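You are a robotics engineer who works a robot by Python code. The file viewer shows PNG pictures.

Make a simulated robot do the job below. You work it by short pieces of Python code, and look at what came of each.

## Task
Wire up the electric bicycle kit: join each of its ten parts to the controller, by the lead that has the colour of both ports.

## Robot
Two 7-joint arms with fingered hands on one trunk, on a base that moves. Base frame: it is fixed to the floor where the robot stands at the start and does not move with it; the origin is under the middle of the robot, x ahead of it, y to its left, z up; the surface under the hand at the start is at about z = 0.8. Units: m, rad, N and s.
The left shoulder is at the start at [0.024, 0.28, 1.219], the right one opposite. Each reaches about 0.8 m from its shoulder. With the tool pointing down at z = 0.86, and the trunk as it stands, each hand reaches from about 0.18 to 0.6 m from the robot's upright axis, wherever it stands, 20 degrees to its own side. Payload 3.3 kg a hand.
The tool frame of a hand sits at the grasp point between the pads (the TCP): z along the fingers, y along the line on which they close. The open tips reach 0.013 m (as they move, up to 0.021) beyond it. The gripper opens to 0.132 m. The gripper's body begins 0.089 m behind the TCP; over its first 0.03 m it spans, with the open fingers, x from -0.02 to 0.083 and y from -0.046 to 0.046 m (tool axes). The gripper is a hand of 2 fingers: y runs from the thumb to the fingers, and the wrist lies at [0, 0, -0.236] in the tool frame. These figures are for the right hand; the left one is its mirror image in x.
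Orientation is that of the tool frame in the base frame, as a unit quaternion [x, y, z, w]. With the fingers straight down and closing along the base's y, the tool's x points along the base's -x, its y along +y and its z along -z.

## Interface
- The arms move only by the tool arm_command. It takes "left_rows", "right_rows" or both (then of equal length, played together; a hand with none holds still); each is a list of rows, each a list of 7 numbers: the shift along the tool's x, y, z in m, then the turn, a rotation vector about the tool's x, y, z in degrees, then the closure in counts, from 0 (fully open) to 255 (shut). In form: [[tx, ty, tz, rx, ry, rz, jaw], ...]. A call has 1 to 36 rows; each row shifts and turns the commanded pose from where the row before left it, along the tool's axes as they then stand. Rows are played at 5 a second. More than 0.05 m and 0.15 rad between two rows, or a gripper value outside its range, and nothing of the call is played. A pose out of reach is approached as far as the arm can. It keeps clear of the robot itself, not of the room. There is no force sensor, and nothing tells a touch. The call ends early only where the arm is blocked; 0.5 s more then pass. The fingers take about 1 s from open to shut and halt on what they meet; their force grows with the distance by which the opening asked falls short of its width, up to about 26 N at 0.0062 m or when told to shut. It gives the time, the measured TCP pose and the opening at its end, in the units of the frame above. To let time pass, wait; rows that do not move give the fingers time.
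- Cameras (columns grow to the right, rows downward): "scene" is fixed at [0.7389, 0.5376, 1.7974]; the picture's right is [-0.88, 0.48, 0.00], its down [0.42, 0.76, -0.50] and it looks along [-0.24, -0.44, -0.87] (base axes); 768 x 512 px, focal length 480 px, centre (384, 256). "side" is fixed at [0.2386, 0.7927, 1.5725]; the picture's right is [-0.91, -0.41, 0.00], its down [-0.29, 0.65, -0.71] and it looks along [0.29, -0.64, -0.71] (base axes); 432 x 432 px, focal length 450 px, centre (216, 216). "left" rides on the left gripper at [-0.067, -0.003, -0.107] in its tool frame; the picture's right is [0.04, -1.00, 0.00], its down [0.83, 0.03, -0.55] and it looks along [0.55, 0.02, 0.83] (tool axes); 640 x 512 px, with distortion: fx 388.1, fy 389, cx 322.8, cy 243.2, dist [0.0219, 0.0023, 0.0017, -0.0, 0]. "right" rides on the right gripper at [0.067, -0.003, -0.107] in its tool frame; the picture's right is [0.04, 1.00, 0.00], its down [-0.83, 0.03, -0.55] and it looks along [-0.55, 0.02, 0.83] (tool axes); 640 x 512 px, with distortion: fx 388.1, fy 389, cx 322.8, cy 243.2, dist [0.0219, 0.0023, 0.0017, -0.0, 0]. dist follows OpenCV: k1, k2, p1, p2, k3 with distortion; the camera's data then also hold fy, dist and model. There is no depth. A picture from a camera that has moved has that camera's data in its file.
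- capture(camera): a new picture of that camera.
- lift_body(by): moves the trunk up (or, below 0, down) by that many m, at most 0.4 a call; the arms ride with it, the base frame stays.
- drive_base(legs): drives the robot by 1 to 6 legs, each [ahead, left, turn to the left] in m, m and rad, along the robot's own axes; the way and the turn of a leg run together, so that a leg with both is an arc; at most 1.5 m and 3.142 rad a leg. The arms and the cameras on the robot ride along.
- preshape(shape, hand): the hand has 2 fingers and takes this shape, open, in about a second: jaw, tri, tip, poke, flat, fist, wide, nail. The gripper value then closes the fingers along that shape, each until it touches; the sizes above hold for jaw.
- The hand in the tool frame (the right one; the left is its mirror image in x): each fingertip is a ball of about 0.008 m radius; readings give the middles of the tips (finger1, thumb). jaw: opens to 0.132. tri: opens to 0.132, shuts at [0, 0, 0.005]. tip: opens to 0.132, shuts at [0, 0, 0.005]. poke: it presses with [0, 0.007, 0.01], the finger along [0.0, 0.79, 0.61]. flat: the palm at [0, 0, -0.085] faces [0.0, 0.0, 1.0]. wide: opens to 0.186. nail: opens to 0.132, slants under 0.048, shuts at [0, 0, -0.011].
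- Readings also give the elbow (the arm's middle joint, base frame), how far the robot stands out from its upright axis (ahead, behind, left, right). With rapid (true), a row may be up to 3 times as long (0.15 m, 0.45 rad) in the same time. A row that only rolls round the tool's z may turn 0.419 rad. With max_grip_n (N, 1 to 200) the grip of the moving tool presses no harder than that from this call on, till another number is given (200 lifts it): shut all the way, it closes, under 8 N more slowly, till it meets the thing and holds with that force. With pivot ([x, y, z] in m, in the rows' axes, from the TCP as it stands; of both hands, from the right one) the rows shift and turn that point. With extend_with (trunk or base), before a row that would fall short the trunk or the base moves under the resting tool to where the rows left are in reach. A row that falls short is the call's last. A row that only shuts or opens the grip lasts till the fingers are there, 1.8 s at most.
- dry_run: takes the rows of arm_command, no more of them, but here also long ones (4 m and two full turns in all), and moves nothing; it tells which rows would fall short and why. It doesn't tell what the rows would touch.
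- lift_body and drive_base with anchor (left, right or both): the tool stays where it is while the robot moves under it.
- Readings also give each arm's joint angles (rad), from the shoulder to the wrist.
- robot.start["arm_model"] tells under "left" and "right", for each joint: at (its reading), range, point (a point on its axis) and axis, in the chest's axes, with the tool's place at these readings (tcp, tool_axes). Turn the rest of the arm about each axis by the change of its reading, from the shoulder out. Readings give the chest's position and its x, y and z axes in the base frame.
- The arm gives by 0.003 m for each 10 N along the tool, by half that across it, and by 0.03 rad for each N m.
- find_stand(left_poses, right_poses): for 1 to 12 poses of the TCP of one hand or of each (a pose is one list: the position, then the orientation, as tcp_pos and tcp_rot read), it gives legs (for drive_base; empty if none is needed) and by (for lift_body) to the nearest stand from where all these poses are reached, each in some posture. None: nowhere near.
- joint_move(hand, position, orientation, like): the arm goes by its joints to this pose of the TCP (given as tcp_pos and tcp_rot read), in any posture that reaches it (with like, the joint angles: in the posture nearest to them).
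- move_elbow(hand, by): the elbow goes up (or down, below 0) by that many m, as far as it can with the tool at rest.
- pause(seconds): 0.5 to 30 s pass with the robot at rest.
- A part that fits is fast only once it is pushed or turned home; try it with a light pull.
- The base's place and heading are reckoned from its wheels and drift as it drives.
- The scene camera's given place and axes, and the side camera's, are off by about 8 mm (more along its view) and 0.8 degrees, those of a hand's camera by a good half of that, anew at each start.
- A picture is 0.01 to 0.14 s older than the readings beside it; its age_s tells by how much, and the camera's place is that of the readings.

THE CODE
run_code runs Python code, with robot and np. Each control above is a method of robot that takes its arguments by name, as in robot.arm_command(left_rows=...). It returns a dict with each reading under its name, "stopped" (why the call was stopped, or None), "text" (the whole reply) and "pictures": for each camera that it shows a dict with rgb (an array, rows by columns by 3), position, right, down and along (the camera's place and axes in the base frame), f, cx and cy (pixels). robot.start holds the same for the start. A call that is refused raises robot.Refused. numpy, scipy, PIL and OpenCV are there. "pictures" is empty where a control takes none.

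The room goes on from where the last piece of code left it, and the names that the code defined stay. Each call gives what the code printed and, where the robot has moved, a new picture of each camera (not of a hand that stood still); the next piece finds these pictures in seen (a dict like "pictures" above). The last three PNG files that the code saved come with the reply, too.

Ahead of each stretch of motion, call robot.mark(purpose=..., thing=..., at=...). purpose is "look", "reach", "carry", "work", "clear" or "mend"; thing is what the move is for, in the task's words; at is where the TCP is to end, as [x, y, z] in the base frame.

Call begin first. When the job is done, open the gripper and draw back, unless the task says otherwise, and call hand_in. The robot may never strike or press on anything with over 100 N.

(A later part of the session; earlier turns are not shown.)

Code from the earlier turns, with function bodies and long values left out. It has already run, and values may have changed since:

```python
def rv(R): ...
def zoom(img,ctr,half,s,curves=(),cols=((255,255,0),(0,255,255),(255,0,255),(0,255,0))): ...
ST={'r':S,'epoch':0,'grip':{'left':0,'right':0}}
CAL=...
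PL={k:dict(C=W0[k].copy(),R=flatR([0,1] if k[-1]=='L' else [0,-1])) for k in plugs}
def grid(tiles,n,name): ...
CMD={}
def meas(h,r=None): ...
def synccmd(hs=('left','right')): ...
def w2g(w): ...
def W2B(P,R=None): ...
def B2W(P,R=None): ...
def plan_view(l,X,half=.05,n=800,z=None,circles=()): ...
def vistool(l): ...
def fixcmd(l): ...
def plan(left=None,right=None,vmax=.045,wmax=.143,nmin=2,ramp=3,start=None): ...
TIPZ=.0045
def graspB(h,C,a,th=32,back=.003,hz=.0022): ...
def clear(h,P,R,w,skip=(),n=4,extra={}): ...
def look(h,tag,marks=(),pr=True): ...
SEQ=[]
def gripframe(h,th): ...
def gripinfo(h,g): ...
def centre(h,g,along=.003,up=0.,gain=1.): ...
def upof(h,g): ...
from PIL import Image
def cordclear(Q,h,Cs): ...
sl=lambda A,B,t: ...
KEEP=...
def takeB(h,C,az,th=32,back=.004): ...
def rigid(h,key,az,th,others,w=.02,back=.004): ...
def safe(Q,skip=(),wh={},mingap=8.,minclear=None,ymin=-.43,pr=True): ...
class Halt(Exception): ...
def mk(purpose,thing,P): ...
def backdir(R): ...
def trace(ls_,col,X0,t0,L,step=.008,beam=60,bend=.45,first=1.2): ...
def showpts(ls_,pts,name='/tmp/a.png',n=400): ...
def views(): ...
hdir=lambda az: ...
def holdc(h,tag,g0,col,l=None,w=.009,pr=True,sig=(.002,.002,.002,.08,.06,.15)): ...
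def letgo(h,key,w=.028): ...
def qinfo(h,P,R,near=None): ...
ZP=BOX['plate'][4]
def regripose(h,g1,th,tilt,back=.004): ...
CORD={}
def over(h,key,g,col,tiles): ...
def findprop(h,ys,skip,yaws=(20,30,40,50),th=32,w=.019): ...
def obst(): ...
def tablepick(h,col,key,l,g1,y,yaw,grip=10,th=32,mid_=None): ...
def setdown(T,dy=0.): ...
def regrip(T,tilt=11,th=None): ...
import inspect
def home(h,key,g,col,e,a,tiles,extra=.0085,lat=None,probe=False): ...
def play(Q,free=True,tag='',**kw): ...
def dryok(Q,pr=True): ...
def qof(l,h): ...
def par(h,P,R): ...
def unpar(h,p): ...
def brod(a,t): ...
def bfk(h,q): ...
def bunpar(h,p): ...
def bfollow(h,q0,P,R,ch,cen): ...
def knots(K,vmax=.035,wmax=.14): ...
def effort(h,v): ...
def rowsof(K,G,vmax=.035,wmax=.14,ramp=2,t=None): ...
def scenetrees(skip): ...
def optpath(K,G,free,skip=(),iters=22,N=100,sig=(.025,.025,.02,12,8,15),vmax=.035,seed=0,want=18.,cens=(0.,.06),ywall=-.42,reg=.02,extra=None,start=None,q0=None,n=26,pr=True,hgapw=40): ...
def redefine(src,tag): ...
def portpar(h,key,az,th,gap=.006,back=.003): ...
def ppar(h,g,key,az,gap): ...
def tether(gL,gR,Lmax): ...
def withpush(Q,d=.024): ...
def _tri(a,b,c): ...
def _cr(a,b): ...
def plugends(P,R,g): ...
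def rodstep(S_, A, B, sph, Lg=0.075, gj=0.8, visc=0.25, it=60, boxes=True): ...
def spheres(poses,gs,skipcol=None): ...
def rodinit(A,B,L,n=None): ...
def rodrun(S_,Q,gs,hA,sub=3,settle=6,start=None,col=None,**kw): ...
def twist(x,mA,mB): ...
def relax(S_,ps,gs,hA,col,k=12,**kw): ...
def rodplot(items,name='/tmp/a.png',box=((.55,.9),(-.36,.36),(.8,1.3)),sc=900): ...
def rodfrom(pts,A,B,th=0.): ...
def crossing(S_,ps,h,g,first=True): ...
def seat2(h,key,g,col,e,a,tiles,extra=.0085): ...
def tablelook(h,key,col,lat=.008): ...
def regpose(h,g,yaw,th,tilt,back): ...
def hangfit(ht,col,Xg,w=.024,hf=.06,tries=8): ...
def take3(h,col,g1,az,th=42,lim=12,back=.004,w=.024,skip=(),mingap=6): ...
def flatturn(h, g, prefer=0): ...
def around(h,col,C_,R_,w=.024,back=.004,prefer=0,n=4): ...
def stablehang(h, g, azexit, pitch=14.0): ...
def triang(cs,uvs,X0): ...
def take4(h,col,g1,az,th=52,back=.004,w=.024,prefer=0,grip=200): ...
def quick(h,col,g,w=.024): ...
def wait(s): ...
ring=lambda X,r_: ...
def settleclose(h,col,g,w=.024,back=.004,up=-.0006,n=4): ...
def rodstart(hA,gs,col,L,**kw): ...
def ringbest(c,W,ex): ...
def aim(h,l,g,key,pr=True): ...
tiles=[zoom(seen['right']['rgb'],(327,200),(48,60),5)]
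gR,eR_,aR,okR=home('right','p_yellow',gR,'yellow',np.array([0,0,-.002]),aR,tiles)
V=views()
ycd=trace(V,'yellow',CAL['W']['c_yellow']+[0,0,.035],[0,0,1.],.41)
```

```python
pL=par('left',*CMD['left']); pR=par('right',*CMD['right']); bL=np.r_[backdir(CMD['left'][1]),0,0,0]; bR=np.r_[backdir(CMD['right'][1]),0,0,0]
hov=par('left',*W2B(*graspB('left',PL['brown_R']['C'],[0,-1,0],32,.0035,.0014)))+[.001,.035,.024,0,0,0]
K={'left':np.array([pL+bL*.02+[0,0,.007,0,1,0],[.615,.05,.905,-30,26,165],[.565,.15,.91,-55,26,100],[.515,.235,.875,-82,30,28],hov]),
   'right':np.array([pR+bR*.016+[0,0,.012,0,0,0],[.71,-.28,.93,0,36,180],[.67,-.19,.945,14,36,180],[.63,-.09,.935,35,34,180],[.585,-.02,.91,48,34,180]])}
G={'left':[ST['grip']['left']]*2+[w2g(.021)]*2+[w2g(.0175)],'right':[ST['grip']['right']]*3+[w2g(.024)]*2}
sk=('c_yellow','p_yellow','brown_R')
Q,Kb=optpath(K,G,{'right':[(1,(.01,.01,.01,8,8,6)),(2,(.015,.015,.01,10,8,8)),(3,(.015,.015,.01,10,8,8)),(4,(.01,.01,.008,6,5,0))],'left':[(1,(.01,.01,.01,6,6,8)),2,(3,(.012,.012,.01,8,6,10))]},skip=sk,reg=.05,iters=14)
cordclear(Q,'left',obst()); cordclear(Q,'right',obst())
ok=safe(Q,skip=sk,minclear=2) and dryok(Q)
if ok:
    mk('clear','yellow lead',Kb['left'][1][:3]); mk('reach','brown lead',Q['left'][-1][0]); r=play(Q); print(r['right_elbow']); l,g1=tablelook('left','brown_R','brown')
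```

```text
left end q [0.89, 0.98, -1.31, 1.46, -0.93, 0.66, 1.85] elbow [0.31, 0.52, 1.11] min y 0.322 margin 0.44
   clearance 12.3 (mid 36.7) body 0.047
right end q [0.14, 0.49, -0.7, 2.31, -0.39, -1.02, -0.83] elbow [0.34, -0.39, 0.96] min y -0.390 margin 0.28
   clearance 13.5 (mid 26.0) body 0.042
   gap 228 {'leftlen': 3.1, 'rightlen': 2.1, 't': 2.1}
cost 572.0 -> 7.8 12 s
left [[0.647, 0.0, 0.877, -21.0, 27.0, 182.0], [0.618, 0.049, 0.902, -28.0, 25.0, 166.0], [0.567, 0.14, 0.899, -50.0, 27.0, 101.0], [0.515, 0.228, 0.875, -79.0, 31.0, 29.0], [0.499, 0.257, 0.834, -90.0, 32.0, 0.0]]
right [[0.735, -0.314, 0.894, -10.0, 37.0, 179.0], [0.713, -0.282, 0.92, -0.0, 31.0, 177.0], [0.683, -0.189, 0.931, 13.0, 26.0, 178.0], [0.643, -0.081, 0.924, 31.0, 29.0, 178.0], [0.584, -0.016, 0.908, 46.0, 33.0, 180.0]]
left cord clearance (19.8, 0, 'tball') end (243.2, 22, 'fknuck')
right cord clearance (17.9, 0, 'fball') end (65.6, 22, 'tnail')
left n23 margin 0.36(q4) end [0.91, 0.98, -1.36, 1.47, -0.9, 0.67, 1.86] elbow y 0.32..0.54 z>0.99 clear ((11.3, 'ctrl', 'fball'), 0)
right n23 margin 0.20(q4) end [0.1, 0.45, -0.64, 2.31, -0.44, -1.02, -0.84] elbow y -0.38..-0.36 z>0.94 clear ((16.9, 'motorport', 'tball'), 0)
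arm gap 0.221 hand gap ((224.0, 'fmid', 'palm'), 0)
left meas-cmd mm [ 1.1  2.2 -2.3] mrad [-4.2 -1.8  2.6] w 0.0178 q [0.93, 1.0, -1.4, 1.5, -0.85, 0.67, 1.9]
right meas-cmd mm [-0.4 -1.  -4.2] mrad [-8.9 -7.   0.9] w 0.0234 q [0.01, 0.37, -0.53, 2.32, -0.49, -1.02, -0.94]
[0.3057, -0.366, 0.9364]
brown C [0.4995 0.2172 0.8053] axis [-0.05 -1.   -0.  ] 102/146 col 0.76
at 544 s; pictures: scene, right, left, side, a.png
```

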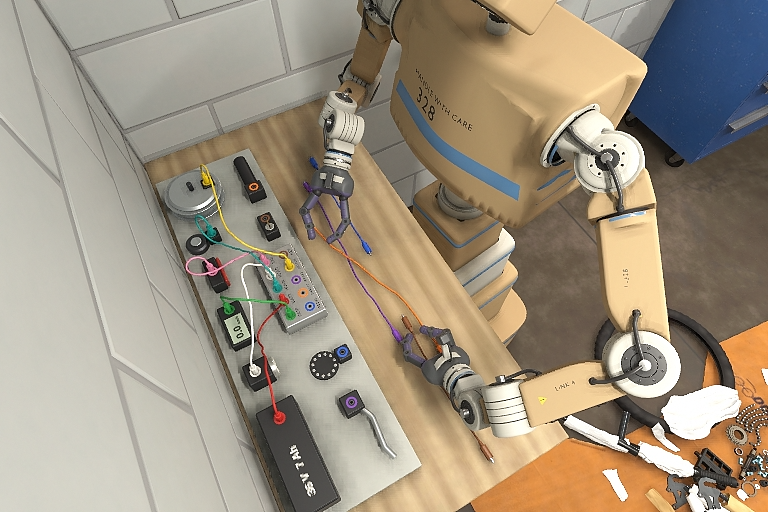

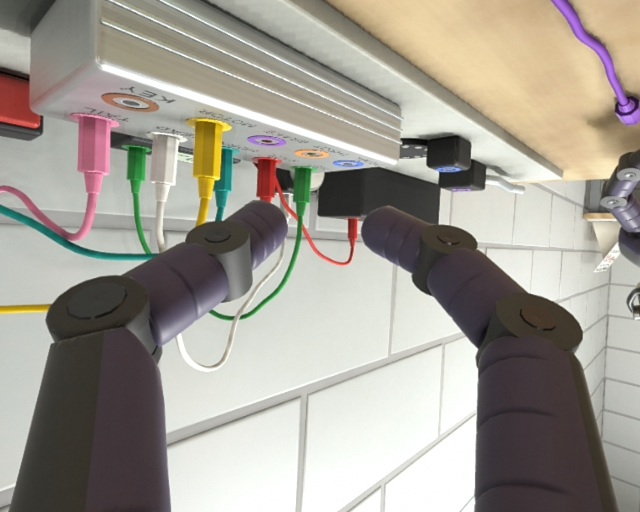

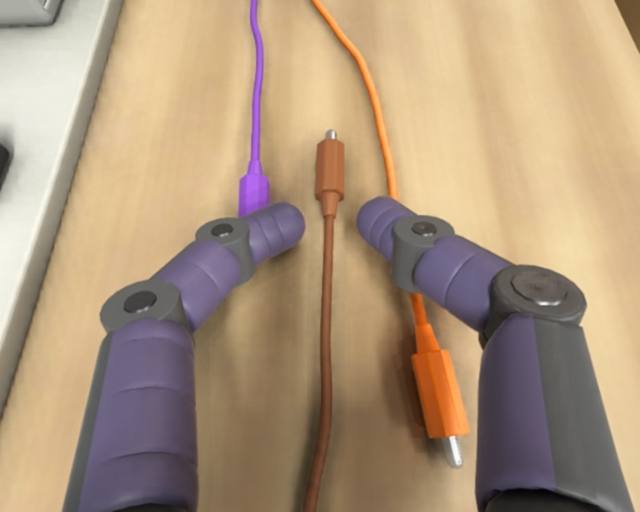

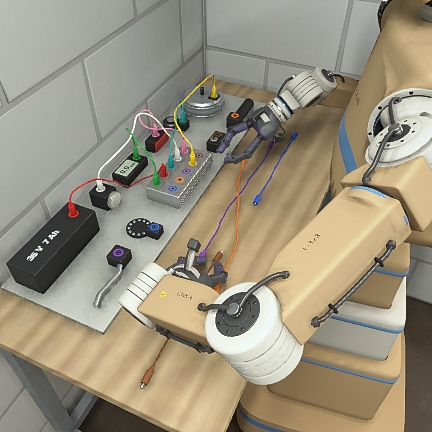

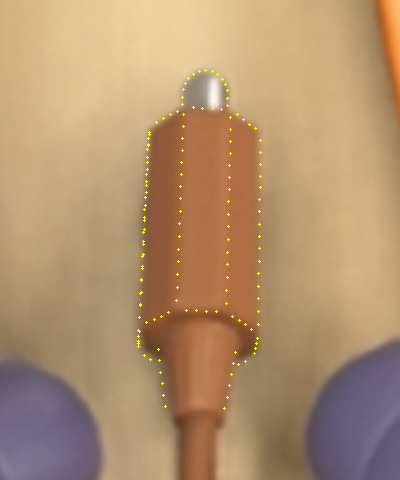

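```python
T=tablepick('left','brown','brown_R',l,g1,.265,36,mid_=lambda Pg,Rg,Pq,Rq:[(Pg+(Pq-Pg)*[.2,.15,0]+[0,0,.026],sl(Rg,Rq,.2),255.),(Pg+(Pq-Pg)*[.7,.7,0]+[0,0,.03],sl(Rg,Rq,.8),255.)])
Pg,Rg=T['Pg'],T['Rg']; ab=g1['R'][:,2]*[1,1,0]; gc=w2g(.018)
Q1=plan(left=[(Pg-ab*.039+[0,0,.008],Rg,gc),(Pg-ab*.031+[0,0,.0028],Rg,gc),(Pg-ab*.012+[0,0,.0025],Rg,gc),(Pg+[0,0,.0022],Rg,gc)],vmax=.009,ramp=1)
print(len(Q1['left']),[clear('left',*B2W(p,r_),.018,skip=('table',),n=1)[0] for p,r_,_ in Q1['left']])
if dryok(Q1):
    mk('reach','brown lead',Pg); play(Q1,free=False); l=look('left','at',pr=False); SEQ.clear(); Fr=gripframe('left',32)
    g=holdc('left','at',dict(C=np.array([0,0,TIPZ])+Fr@[-.004,0,.0035],R=Fr),'brown',l=l,w=.018); grid(SEQ,1,'/tmp/a.png')
```

```text
left vis-cmd mm [ 0.2  1.5 -1.3] mrad [-3.3 -0.3  0.5]
left n13 margin 0.59(q5) end [0.68, 0.96, -1.14, 1.55, -0.44, 0.25, 2.36] elbow y 0.51..0.53 z>1.07 clear ((-9.5, 'purple_L', 'fknuck'), 4)
arm gap 0.309 hand gap ((224.4, 'fnail', 'fnail'), 6)
UNSAFE ['left clearance']
plate clearance on the carry 1.1
7 [(11.6, 'purple_L.pin', 'fnail'), (5.7, 'purple_L.pin', 'fnail'), (1.1, 'purple_L.pin', 'fdist'), (-1.3, 'purple_L.pin', 'fdist'), (-4.3, 'purple_L', 'fdist'), (-6.9, 'purple_L', 'fknuck'), (-7.3, 'purple_L', 'fknuck')]
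left meas-cmd mm [ 0.6 -2.5  0.3] mrad [ 4.1  2.6 -3.5] w 0.0178 q [0.92, 0.89, -1.42, 1.45, -0.86, 0.62, 1.87]
at        up -5.2 side -0.7 along 4.9 theta 33.5 yaw 0.5 roll -0.9 (93/126) col 0.68 w 0.0178
at 546 s; pictures: scene, left, side, a.png
```

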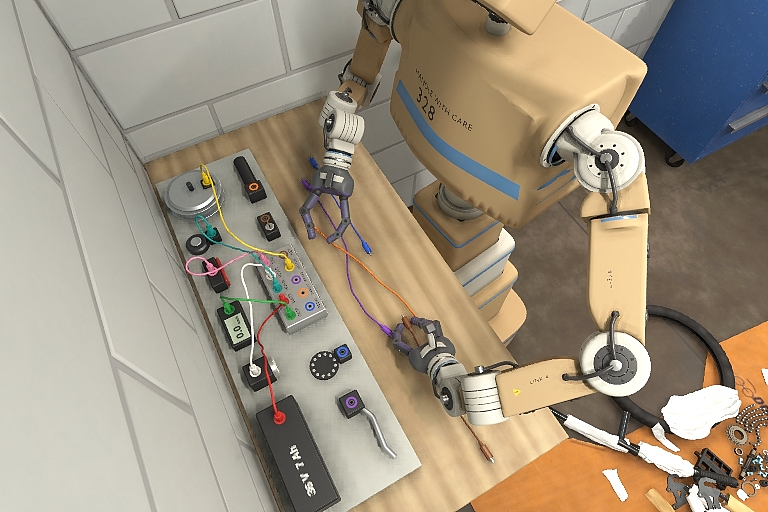

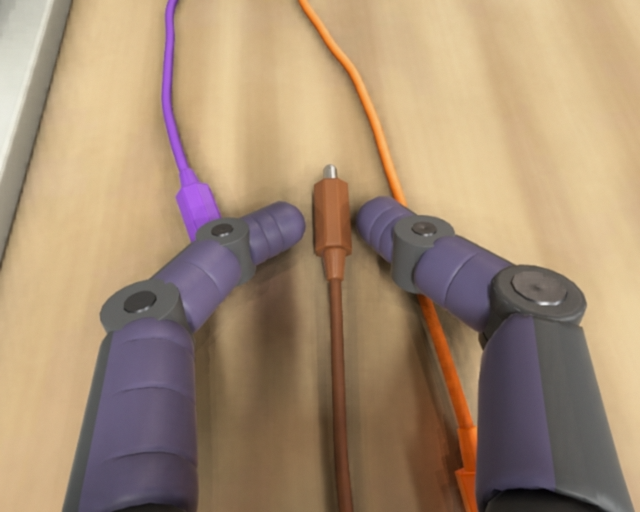

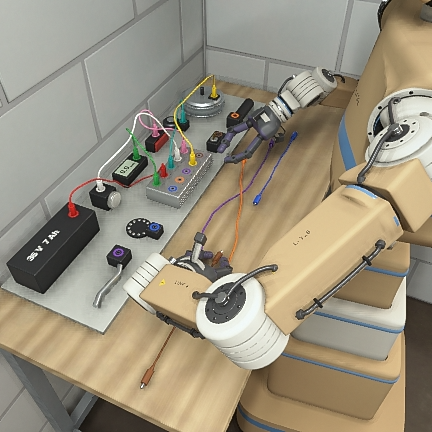

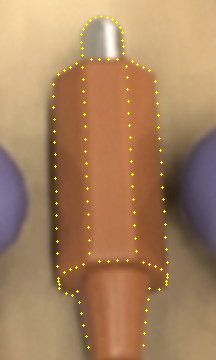

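```python
h='left'; P,R=CMD[h]; P2=P+ab*.001-[0,0,.0042]
r=play({h:[(P2,R,gc),(P2,R,255.)]},free=False,max_grip_n=10); g=holdc(h,'shut',dict(g,C=g['C']+Fr@[.0015,0,-.001]),'brown')
def carryprop(T,g):
    h,col=T['h'],T['col']; mk('carry',col+' lead',T['Pq']); Q=plan(**{h:T['KC']},vmax=.02,ramp=1)
    if not dryok(Q): raise Halt('dry')
    r=play(Q,free=False)
    if r['stopped']: synccmd(); raise Halt(r['stopped'])
    for k in PL:
        if k.startswith(col): PL[k]['gone']=True
    l=look(h,'propped',pr=False); g=holdc(h,'propped',g,col,l=l); P,R=vistool(l); C=P+R@g['C']; print('plug',np.round(C,4),'want',np.round(T['Cq']-[0,0,.003],4)); T.update(g=g,l=l,Cnow=C); return g
KEEP['carryprop']=carryprop
if upof(h,g)>-.0044 and g['good']>55: g=carryprop(T,g)
grid(SEQ,len(SEQ),'/tmp/a.png')
```

```text
left meas-cmd mm [-1.6 -3.   5.3] mrad [-2.7 10.8 -6.4] w 0.0106 q [0.92, 0.88, -1.43, 1.43, -0.87, 0.64, 1.87]
shut      up -4.1 side -1.2 along 3.5 theta 32.3 yaw 1.2 roll -7.9 (67/116) col 0.57 w 0.0106
left meas-cmd mm [-1.1 -1.8  2.7] mrad [-3.6 -3.5 -0.8] w 0.0092 q [0.68, 0.97, -1.16, 1.58, -0.42, 0.24, 2.37]
propped   up -4.3 side -0.5 along 3.8 theta 32.2 yaw -1.5 roll -1.2 (78/104) col 0.92 w 0.0092
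plug [0.6227 0.2602 0.8171] want [0.6236 0.2618 0.8164]
at 549 s; pictures: scene, left, side, a.png
```

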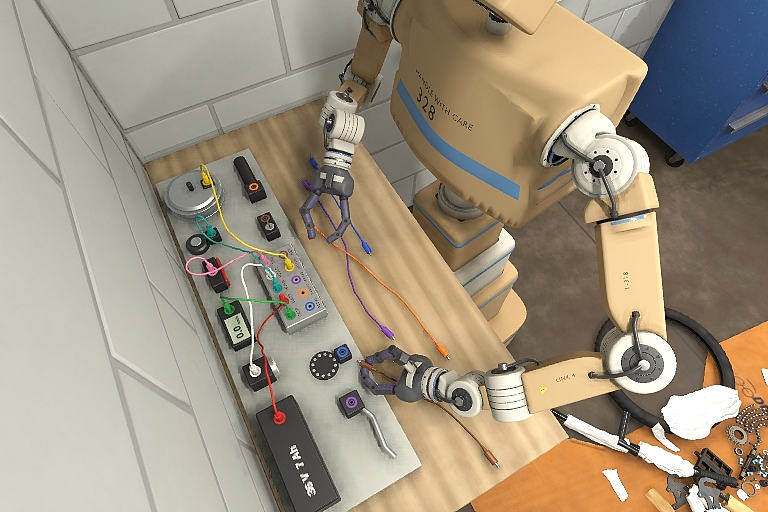

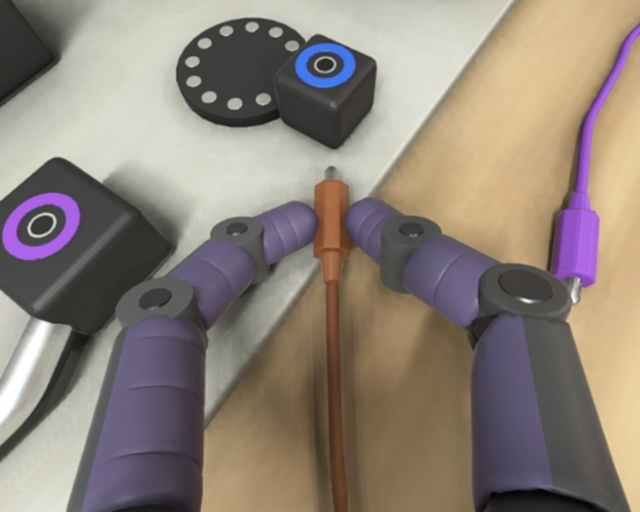

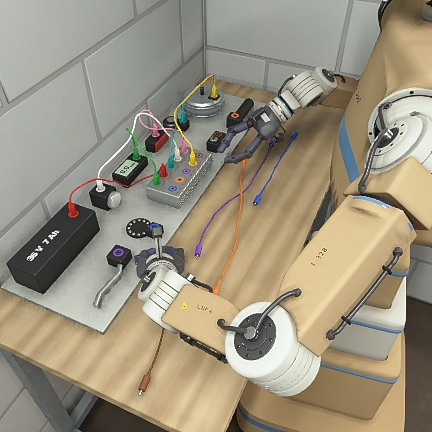

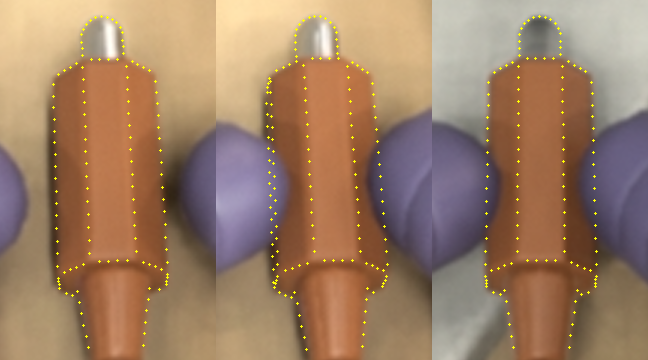

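```python
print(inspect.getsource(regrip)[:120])
def regrip2(T,th=36,tilt=11.,dz=-.0008,back=.0035):
    h,col=T['h'],T['col']; g1=T['g2']; fixcmd(T['l2']); g1['C'][2]=ZP+.0064; Pt,Rt=W2B(*regripose(h,g1,th,tilt,back)); Pt=Pt+[0,0,dz]; P,R=CMD[h]; gc=w2g(.019); cl=clear(h,*B2W(Pt,Rt),.018,skip=('table',),n=2); print(cl)
    if cl[0][0]<-1.2: raise Halt('tight')
    m=max(2,int(np.linalg.norm(rv(R.T@Rt))/.135)+1); mk('reach',col+' lead',Pt); play({h:[(P+(Pt-P)*u+[0,0,.0007*(u<1)],sl(R,Rt,u),gc) for u in np.arange(1,m+1)/m]},free=False); g=dict(C=Rt.T@(W2B(g1['C'])-Pt),R=Rt.T@g1['R'])
    for it in range(2):
        g=holdc(h,'around',g,col,w=.018)
        if upof(h,g)>-.0009 and abs(g['C'][1])<.0025 and g['good']>55: break
        if it:
            if upof(h,g)>-.0016 and g['good']>55: break
            raise Halt('not level')
        P,R=centre(h,g,back,.0005); g['C']=g['C']-R.T@(P-CMD[h][0]); play({h:[(P,R,gc)]},free=False)
    P,R=CMD[h]; play({h:[(P,R,w2g(.014)),(P,R,w2g(.010)),(P,R,255.)]},free=False,max_grip_n=200); g=holdc(h,'shut',g,col); T['g']=g; return g
KEEP['regrip2']=regrip2
g2=setdown(T); print(np.round(g2['R'][:,2],2))
if abs(g2['R'][2,2])<.12 and g2['good']>55:
    gL=regrip2(T,th=40,tilt=12)
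grid(SEQ,len(SEQ),'/tmp/a.png')
```

```text
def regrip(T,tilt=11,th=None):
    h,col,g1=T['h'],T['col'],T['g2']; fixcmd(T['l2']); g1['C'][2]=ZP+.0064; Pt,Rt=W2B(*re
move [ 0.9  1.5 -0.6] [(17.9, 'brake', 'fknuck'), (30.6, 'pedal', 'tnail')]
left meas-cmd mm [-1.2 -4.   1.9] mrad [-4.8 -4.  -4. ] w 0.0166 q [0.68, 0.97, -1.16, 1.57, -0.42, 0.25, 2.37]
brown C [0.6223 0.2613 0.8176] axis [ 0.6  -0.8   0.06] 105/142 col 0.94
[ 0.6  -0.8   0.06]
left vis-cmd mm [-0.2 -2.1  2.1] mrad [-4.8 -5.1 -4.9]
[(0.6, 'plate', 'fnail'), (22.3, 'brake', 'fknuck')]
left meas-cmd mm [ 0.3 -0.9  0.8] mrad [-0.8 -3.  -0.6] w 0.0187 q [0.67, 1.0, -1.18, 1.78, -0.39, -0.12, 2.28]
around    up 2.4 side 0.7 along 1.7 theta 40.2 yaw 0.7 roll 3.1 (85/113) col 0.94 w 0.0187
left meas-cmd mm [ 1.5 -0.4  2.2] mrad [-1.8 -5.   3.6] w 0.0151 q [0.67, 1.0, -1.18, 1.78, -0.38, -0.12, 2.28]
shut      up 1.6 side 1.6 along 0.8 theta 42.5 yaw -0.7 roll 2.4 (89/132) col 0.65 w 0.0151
at 553 s; pictures: scene, left, side, a.png
```

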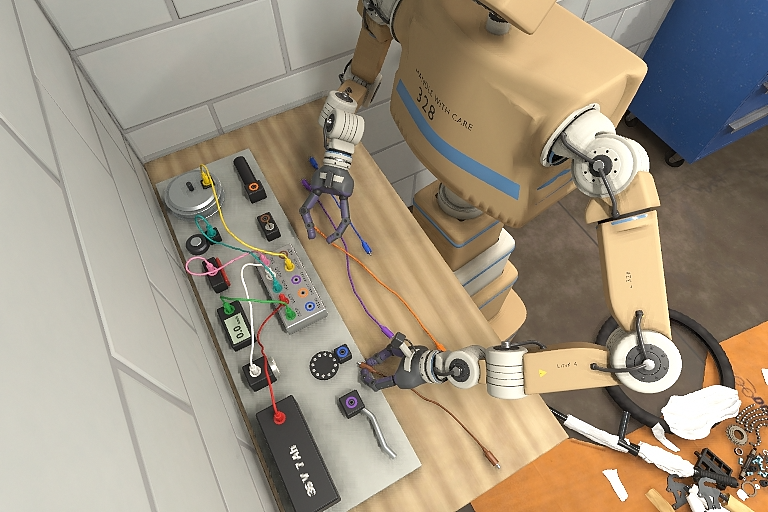

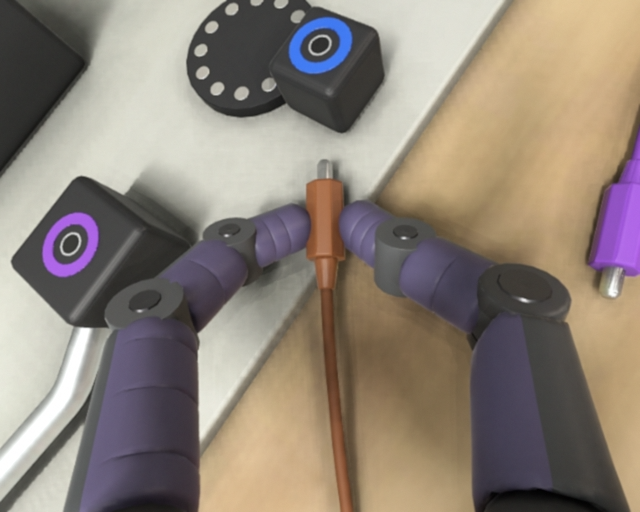

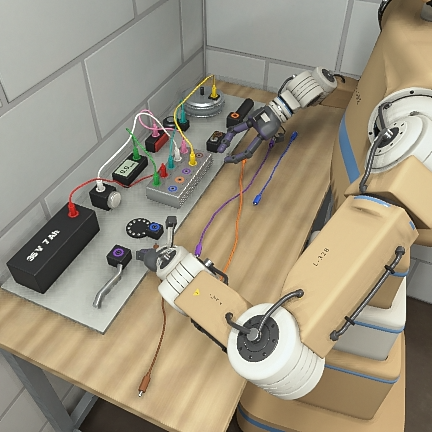

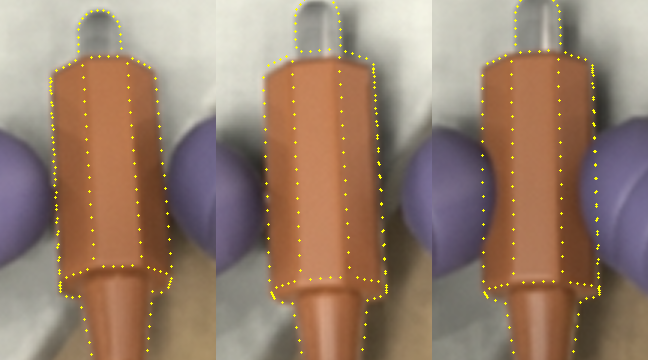

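```python
import inspect
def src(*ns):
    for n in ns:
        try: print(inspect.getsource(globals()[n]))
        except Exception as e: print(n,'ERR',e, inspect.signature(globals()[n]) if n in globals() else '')
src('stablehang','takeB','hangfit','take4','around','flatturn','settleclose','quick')
```

```text
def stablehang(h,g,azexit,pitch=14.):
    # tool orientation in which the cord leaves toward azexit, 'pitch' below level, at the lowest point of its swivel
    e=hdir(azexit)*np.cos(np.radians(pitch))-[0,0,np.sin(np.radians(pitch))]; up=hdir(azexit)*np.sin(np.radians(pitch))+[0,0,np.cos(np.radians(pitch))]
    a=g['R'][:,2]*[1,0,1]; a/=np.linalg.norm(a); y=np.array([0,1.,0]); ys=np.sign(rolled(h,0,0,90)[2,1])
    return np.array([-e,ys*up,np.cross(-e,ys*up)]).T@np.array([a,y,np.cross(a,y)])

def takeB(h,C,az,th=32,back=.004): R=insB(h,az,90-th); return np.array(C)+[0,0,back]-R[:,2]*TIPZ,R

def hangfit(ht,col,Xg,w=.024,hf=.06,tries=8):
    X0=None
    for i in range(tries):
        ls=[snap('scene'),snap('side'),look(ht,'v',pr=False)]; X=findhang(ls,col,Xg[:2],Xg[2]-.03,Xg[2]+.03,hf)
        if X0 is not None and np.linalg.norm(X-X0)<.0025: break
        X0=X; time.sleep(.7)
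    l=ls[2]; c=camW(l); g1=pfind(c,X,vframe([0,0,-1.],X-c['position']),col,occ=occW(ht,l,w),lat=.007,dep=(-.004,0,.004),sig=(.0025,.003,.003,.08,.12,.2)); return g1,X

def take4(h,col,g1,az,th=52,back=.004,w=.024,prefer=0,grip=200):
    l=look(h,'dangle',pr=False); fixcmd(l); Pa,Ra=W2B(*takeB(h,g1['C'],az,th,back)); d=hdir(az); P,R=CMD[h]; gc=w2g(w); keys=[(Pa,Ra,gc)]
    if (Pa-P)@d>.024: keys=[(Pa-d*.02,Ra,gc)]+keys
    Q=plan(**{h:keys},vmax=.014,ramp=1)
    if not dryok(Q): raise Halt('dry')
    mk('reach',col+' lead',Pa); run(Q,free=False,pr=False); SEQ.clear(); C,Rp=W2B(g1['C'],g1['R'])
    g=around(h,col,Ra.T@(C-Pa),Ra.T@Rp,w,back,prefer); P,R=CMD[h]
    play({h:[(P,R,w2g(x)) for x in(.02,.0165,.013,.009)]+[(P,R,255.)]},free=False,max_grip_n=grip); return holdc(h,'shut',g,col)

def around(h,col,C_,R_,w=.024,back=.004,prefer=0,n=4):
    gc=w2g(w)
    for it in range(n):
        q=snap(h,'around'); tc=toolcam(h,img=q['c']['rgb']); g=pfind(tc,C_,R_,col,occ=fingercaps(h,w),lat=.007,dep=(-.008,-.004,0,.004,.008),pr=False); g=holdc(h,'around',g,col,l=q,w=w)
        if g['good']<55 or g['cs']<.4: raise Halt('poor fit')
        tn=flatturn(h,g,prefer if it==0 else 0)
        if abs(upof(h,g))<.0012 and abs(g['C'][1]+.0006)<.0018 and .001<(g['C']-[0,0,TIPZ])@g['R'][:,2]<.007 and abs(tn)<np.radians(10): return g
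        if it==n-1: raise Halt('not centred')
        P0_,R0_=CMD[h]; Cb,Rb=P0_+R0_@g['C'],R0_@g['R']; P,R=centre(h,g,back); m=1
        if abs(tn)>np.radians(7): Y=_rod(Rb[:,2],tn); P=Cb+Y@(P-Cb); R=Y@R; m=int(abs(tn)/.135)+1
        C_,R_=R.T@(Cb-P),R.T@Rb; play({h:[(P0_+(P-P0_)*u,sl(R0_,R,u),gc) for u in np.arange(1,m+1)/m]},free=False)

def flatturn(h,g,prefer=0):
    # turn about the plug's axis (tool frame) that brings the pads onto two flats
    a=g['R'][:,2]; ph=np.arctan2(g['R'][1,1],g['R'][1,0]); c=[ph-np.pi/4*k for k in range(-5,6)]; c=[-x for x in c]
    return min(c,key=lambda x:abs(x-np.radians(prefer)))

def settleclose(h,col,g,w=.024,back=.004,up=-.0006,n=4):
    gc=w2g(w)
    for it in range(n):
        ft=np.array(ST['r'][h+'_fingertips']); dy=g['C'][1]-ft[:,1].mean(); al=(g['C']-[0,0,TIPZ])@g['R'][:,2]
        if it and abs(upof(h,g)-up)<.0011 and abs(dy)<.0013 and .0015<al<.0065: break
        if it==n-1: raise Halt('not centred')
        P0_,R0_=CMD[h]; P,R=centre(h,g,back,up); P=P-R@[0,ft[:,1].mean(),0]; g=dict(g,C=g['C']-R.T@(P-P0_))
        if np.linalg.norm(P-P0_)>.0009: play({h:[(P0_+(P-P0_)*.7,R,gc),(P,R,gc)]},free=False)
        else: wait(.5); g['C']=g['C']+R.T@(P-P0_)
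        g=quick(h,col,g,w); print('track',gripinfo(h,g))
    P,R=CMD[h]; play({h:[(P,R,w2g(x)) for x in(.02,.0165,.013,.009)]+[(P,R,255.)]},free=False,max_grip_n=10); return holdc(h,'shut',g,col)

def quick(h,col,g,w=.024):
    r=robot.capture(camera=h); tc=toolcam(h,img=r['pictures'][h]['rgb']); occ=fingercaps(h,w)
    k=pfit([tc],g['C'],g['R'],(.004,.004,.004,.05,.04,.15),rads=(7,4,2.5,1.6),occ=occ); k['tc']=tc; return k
at 553 s; pictures: none, as the robot has not moved
```

```python
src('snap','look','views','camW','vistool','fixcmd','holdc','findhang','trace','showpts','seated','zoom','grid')
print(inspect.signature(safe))
for h in CMD: print(h,np.round(par(h,*CMD[h]),3),np.round(par(h,*meas(h)),3),ST['grip'][h],np.round(ST['r'][h+'_joint angles'],2),ST['r'][h+'_elbow'])
print(gripinfo('left',gL))
```

```text
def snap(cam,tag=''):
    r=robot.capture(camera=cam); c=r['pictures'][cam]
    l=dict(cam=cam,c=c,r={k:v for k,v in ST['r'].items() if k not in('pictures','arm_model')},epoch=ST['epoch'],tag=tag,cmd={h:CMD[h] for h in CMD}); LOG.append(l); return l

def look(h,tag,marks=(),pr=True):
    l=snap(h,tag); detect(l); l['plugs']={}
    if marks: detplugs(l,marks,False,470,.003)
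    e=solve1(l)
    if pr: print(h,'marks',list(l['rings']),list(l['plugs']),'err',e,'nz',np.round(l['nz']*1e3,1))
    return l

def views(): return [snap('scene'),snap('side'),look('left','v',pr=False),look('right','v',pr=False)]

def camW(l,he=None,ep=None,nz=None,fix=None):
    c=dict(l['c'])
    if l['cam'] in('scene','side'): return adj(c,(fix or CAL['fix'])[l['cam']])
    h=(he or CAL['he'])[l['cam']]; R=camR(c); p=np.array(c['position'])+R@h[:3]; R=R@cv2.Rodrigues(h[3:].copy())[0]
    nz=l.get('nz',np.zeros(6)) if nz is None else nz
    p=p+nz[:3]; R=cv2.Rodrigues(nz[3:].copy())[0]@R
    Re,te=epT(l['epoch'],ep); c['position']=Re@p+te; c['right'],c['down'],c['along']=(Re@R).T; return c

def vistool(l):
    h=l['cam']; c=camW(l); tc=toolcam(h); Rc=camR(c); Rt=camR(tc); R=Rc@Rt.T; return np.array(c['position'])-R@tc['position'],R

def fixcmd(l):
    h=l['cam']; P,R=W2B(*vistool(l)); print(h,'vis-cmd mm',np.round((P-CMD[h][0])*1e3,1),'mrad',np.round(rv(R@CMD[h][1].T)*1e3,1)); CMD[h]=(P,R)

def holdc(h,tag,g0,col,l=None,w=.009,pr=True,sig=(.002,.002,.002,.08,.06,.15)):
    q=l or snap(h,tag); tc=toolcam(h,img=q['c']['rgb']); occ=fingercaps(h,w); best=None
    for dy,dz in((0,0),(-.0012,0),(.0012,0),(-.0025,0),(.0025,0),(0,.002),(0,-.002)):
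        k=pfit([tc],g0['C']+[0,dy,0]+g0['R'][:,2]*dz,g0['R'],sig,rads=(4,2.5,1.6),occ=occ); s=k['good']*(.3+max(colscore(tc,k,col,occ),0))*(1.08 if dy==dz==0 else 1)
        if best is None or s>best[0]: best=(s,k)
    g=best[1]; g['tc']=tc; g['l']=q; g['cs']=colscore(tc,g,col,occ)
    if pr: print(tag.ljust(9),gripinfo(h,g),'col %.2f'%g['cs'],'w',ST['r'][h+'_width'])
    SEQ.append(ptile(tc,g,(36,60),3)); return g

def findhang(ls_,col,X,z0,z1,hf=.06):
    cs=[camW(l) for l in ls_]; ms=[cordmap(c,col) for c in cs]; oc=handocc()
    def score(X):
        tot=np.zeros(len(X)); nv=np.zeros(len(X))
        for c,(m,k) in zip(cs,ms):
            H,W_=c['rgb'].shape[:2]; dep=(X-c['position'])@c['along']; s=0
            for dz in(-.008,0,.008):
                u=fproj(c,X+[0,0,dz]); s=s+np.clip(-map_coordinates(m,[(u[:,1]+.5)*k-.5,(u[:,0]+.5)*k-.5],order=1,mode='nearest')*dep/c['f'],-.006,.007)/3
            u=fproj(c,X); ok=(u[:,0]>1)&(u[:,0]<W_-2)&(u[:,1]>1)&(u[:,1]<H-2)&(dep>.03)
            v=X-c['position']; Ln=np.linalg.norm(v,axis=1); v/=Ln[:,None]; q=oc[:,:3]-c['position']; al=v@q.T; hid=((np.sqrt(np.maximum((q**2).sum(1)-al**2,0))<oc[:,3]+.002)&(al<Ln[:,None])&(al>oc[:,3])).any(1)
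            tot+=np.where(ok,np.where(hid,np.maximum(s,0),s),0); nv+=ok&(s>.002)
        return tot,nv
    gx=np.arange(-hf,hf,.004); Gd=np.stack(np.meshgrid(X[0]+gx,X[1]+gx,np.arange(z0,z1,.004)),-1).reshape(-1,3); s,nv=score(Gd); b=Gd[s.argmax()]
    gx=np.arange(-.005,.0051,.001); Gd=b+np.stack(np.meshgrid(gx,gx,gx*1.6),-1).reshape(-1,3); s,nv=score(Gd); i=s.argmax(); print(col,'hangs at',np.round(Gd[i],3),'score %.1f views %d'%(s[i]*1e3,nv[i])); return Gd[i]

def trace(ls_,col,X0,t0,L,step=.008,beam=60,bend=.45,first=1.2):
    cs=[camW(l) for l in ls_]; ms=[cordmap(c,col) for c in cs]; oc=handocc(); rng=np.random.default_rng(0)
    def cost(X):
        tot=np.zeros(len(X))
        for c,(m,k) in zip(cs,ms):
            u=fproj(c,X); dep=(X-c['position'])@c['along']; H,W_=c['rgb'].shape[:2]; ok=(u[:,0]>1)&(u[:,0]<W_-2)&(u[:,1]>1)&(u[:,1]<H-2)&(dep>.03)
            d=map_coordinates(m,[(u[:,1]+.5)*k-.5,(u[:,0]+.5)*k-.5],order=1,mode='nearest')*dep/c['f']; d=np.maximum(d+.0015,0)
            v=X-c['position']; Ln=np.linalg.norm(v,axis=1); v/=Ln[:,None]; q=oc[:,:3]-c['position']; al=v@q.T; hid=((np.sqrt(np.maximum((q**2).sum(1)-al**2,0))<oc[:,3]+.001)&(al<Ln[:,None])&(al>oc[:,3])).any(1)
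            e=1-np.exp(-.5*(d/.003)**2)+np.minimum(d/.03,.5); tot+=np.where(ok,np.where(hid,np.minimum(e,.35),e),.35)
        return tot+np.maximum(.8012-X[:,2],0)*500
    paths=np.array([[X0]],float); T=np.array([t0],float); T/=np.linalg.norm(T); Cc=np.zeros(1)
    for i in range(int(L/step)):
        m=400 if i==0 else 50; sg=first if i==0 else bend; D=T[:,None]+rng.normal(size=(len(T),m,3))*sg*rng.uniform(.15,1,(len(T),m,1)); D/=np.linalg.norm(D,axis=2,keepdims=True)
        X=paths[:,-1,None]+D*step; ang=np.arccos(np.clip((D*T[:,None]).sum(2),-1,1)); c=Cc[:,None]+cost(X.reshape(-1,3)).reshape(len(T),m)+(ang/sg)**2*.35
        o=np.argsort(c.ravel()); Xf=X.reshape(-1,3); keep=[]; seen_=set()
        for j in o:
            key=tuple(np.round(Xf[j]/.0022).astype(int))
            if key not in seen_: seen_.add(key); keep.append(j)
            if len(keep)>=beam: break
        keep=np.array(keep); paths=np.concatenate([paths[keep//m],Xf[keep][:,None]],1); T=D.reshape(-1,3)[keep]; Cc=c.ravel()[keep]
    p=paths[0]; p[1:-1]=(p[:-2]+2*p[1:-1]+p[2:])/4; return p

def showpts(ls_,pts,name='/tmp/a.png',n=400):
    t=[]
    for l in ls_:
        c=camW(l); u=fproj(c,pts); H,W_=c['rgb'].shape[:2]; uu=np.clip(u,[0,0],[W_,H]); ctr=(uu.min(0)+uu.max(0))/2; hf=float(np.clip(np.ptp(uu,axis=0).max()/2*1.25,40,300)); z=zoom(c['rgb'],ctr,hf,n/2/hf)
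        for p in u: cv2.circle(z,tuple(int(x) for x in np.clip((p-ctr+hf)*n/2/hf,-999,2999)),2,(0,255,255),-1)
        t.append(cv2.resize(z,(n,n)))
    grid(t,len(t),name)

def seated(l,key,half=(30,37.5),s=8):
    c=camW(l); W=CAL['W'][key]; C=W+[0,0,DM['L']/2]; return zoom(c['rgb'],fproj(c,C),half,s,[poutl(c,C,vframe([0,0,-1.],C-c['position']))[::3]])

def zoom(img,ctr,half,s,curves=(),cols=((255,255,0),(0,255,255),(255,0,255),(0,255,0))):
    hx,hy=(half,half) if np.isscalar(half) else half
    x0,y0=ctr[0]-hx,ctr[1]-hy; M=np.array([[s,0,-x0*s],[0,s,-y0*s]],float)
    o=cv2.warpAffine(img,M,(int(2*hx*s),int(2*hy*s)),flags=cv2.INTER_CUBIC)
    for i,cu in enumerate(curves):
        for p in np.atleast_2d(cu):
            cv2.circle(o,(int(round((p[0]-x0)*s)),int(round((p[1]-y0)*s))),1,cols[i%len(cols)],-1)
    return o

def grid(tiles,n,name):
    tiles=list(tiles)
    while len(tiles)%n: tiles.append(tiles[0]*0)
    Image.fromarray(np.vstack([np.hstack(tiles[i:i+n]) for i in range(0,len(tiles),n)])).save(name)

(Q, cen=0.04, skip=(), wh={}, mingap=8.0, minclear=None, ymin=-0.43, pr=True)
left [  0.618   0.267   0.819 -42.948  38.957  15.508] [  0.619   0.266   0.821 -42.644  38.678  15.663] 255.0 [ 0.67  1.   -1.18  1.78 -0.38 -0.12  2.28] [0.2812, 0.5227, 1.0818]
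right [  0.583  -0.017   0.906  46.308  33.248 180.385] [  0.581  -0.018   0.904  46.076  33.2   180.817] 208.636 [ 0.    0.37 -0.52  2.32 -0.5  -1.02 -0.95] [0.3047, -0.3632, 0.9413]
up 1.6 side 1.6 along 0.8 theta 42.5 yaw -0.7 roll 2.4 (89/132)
at 553 s; pictures: none, as the robot has not moved
```

```python
for c_,nm in (('scene','a'),('side','b'),('left','c')):
    im=robot.capture(camera=c_)['pictures'][c_]['rgb']; Image.fromarray(im).resize((im.shape[1]*2,im.shape[0]*2),Image.LANCZOS).save(f'/tmp/{nm}.png')
```

```text
at 553 s; pictures: a.png, b.png, c.png
```

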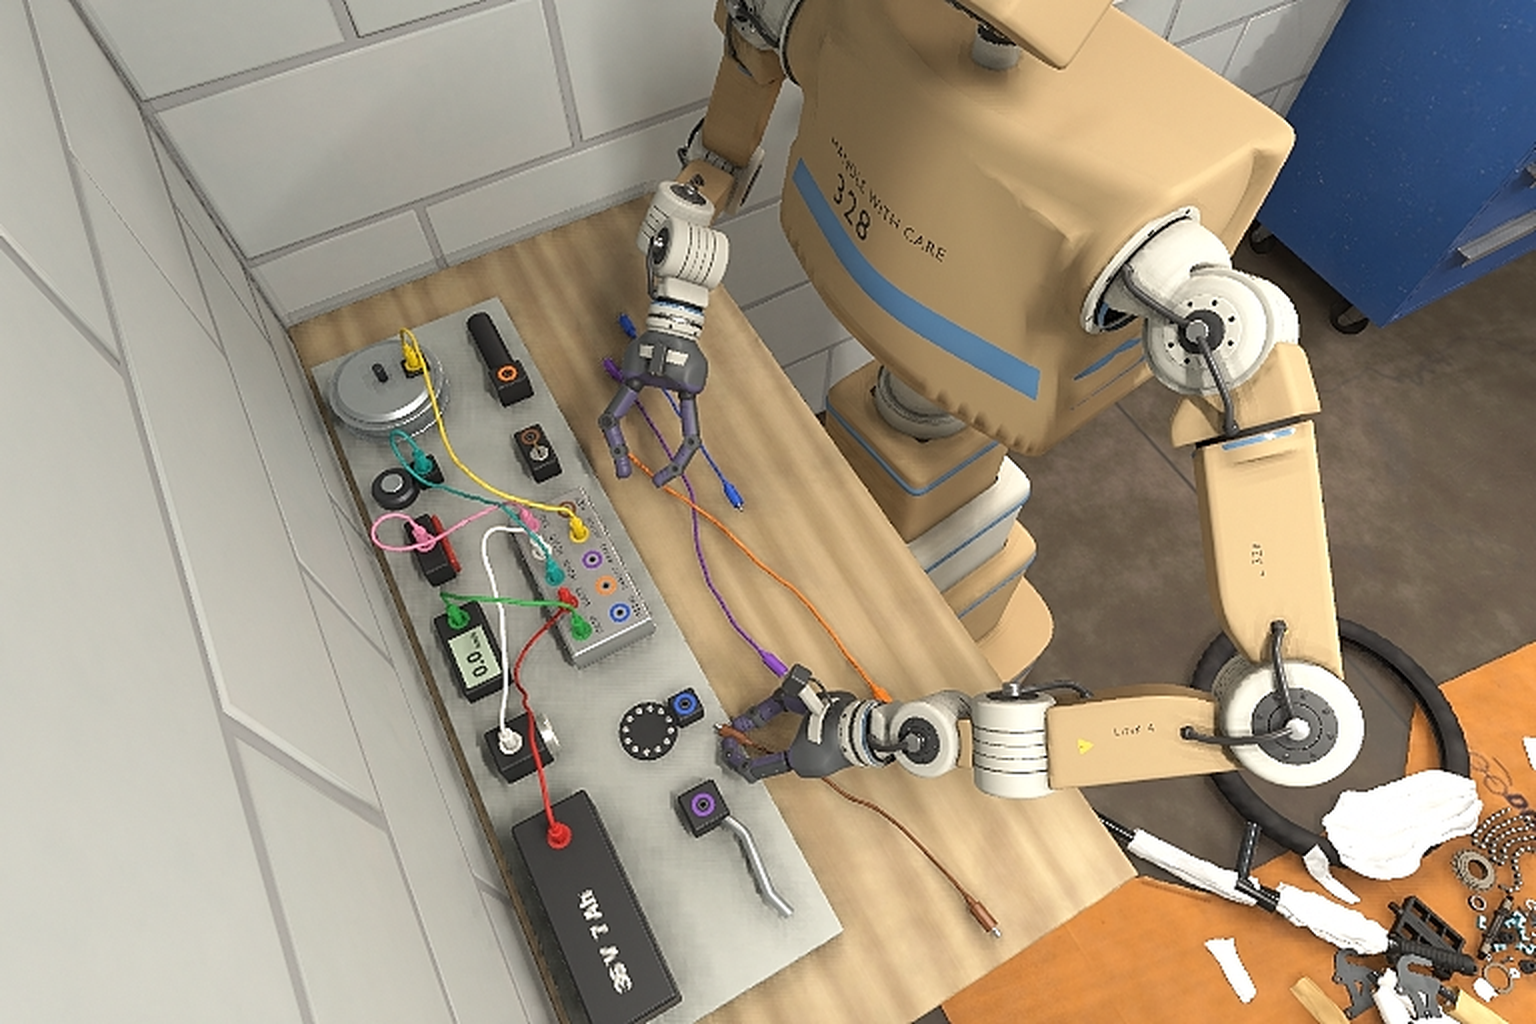

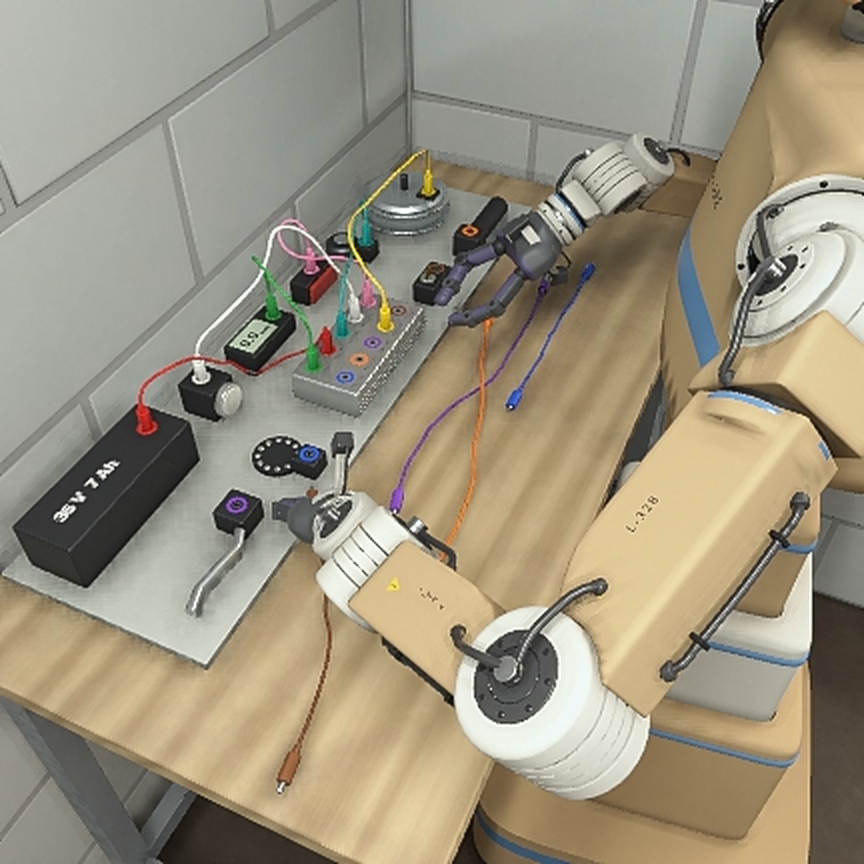

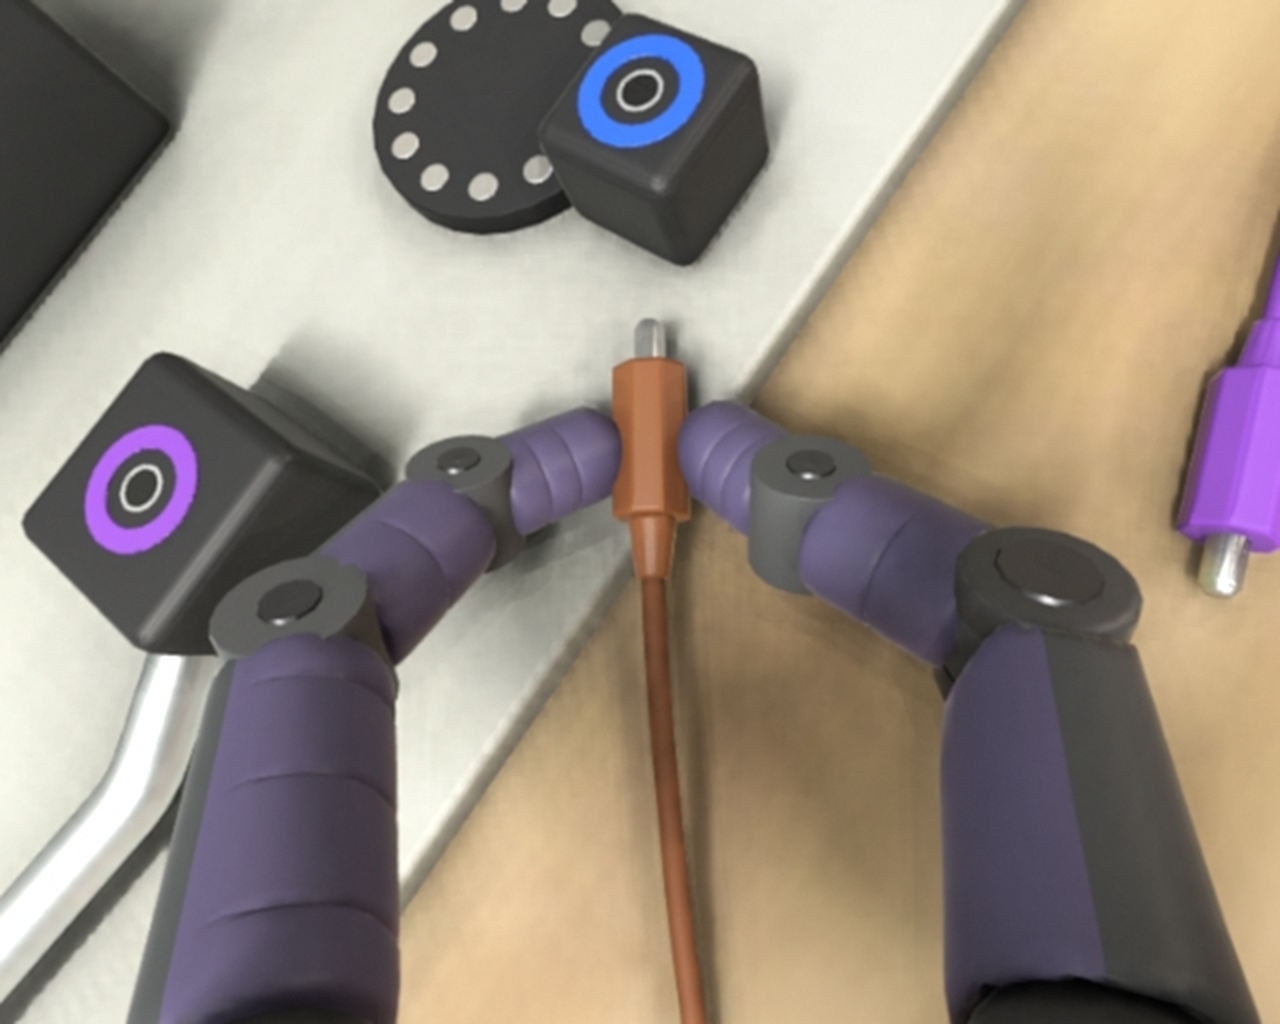

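```python
synccmd(('left',))
Rh=stablehang('left',gL,70,12); ph=par('left',np.array([.566,.034,1.16]),Rh); print(np.round(ph,2))
s0=par('left',*CMD['left'])
KL=np.array([s0+[-.002,0,.045,0,-2,1],[.588,.265,.98,-55,22,40],[.570,.235,1.10,-66,0,72],np.r_[.566,.16,1.155,ph[3:]],ph])
Xh=np.array([.59,.10,.885])
ho=par('right',*takeB('right',Xh-hdir(50)*.07,50,50)); print(np.round(ho,3))
r0=par('right',*CMD['right'])
KR=np.array([r0+(ho-r0)*u for u in(.03,.2,.55,.85,1)])
Q,Kb=optpath({'left':KL,'right':KR},{'left':255,'right':w2g(.024)},{},skip=('brown_L','brown_R'),vmax=.035)
print(len(Q['left']),[k for k in PL if not PL[k].get('gone')])
safe(Q); print(dryok(Q))
```

```text
[  0.57   0.03   1.16 -66.87  -8.82  81.83]
[  0.543   0.044   0.892  50.     40.    180.   ]
left end q [0.81, 0.73, -1.03, 2.23, -0.15, -0.03, 1.25] elbow [0.34, 0.48, 1.07] min y 0.478 margin 0.36
   clearance 14.4 (mid 56.5) body 0.118
right end q [0.24, 0.31, -0.9, 2.23, -0.4, -1.23, -0.81] elbow [0.36, -0.33, 0.95] min y -0.367 margin 0.30
   clearance 57.7 (mid 58.4) body 0.027
   gap 137 {'leftlen': 3.0, 'rightlen': 0.4, 't': 1.7}
cost 5.1 -> 5.1 1 s
left [[0.617, 0.266, 0.866, -43.0, 37.0, 17.0], [0.588, 0.265, 0.98, -55.0, 22.0, 40.0], [0.57, 0.235, 1.1, -66.0, 0.0, 72.0], [0.566, 0.16, 1.155, -67.0, -9.0, 82.0], [0.566, 0.034, 1.16, -67.0, -9.0, 82.0]]
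right [[0.582, -0.015, 0.905, 46.0, 33.0, 180.0], [0.575, -0.005, 0.903, 47.0, 35.0, 180.0], [0.561, 0.017, 0.898, 48.0, 37.0, 180.0], [0.549, 0.035, 0.894, 49.0, 39.0, 180.0], [0.543, 0.044, 0.892, 50.0, 40.0, 180.0]]
20 ['blue_R', 'blue_L', 'purple_R', 'purple_L', 'orange_R', 'orange_L']
left n20 margin 0.28(q4) end [0.84, 0.74, -1.06, 2.23, -0.12, -0.03, 1.26] elbow y 0.48..0.56 z>1.07 clear ((10.6, 'plate', 'tnail'), 0)
right n20 margin 0.22(q4) end [0.17, 0.27, -0.84, 2.23, -0.37, -1.24, -0.93] elbow y -0.36..-0.32 z>0.94 clear ((56.9, 'ctrl', 'tnail'), 0)
arm gap 0.146 hand gap ((136.3, 'tmid', 'wrist'), 19)
True
at 553 s; pictures: scene, side
```

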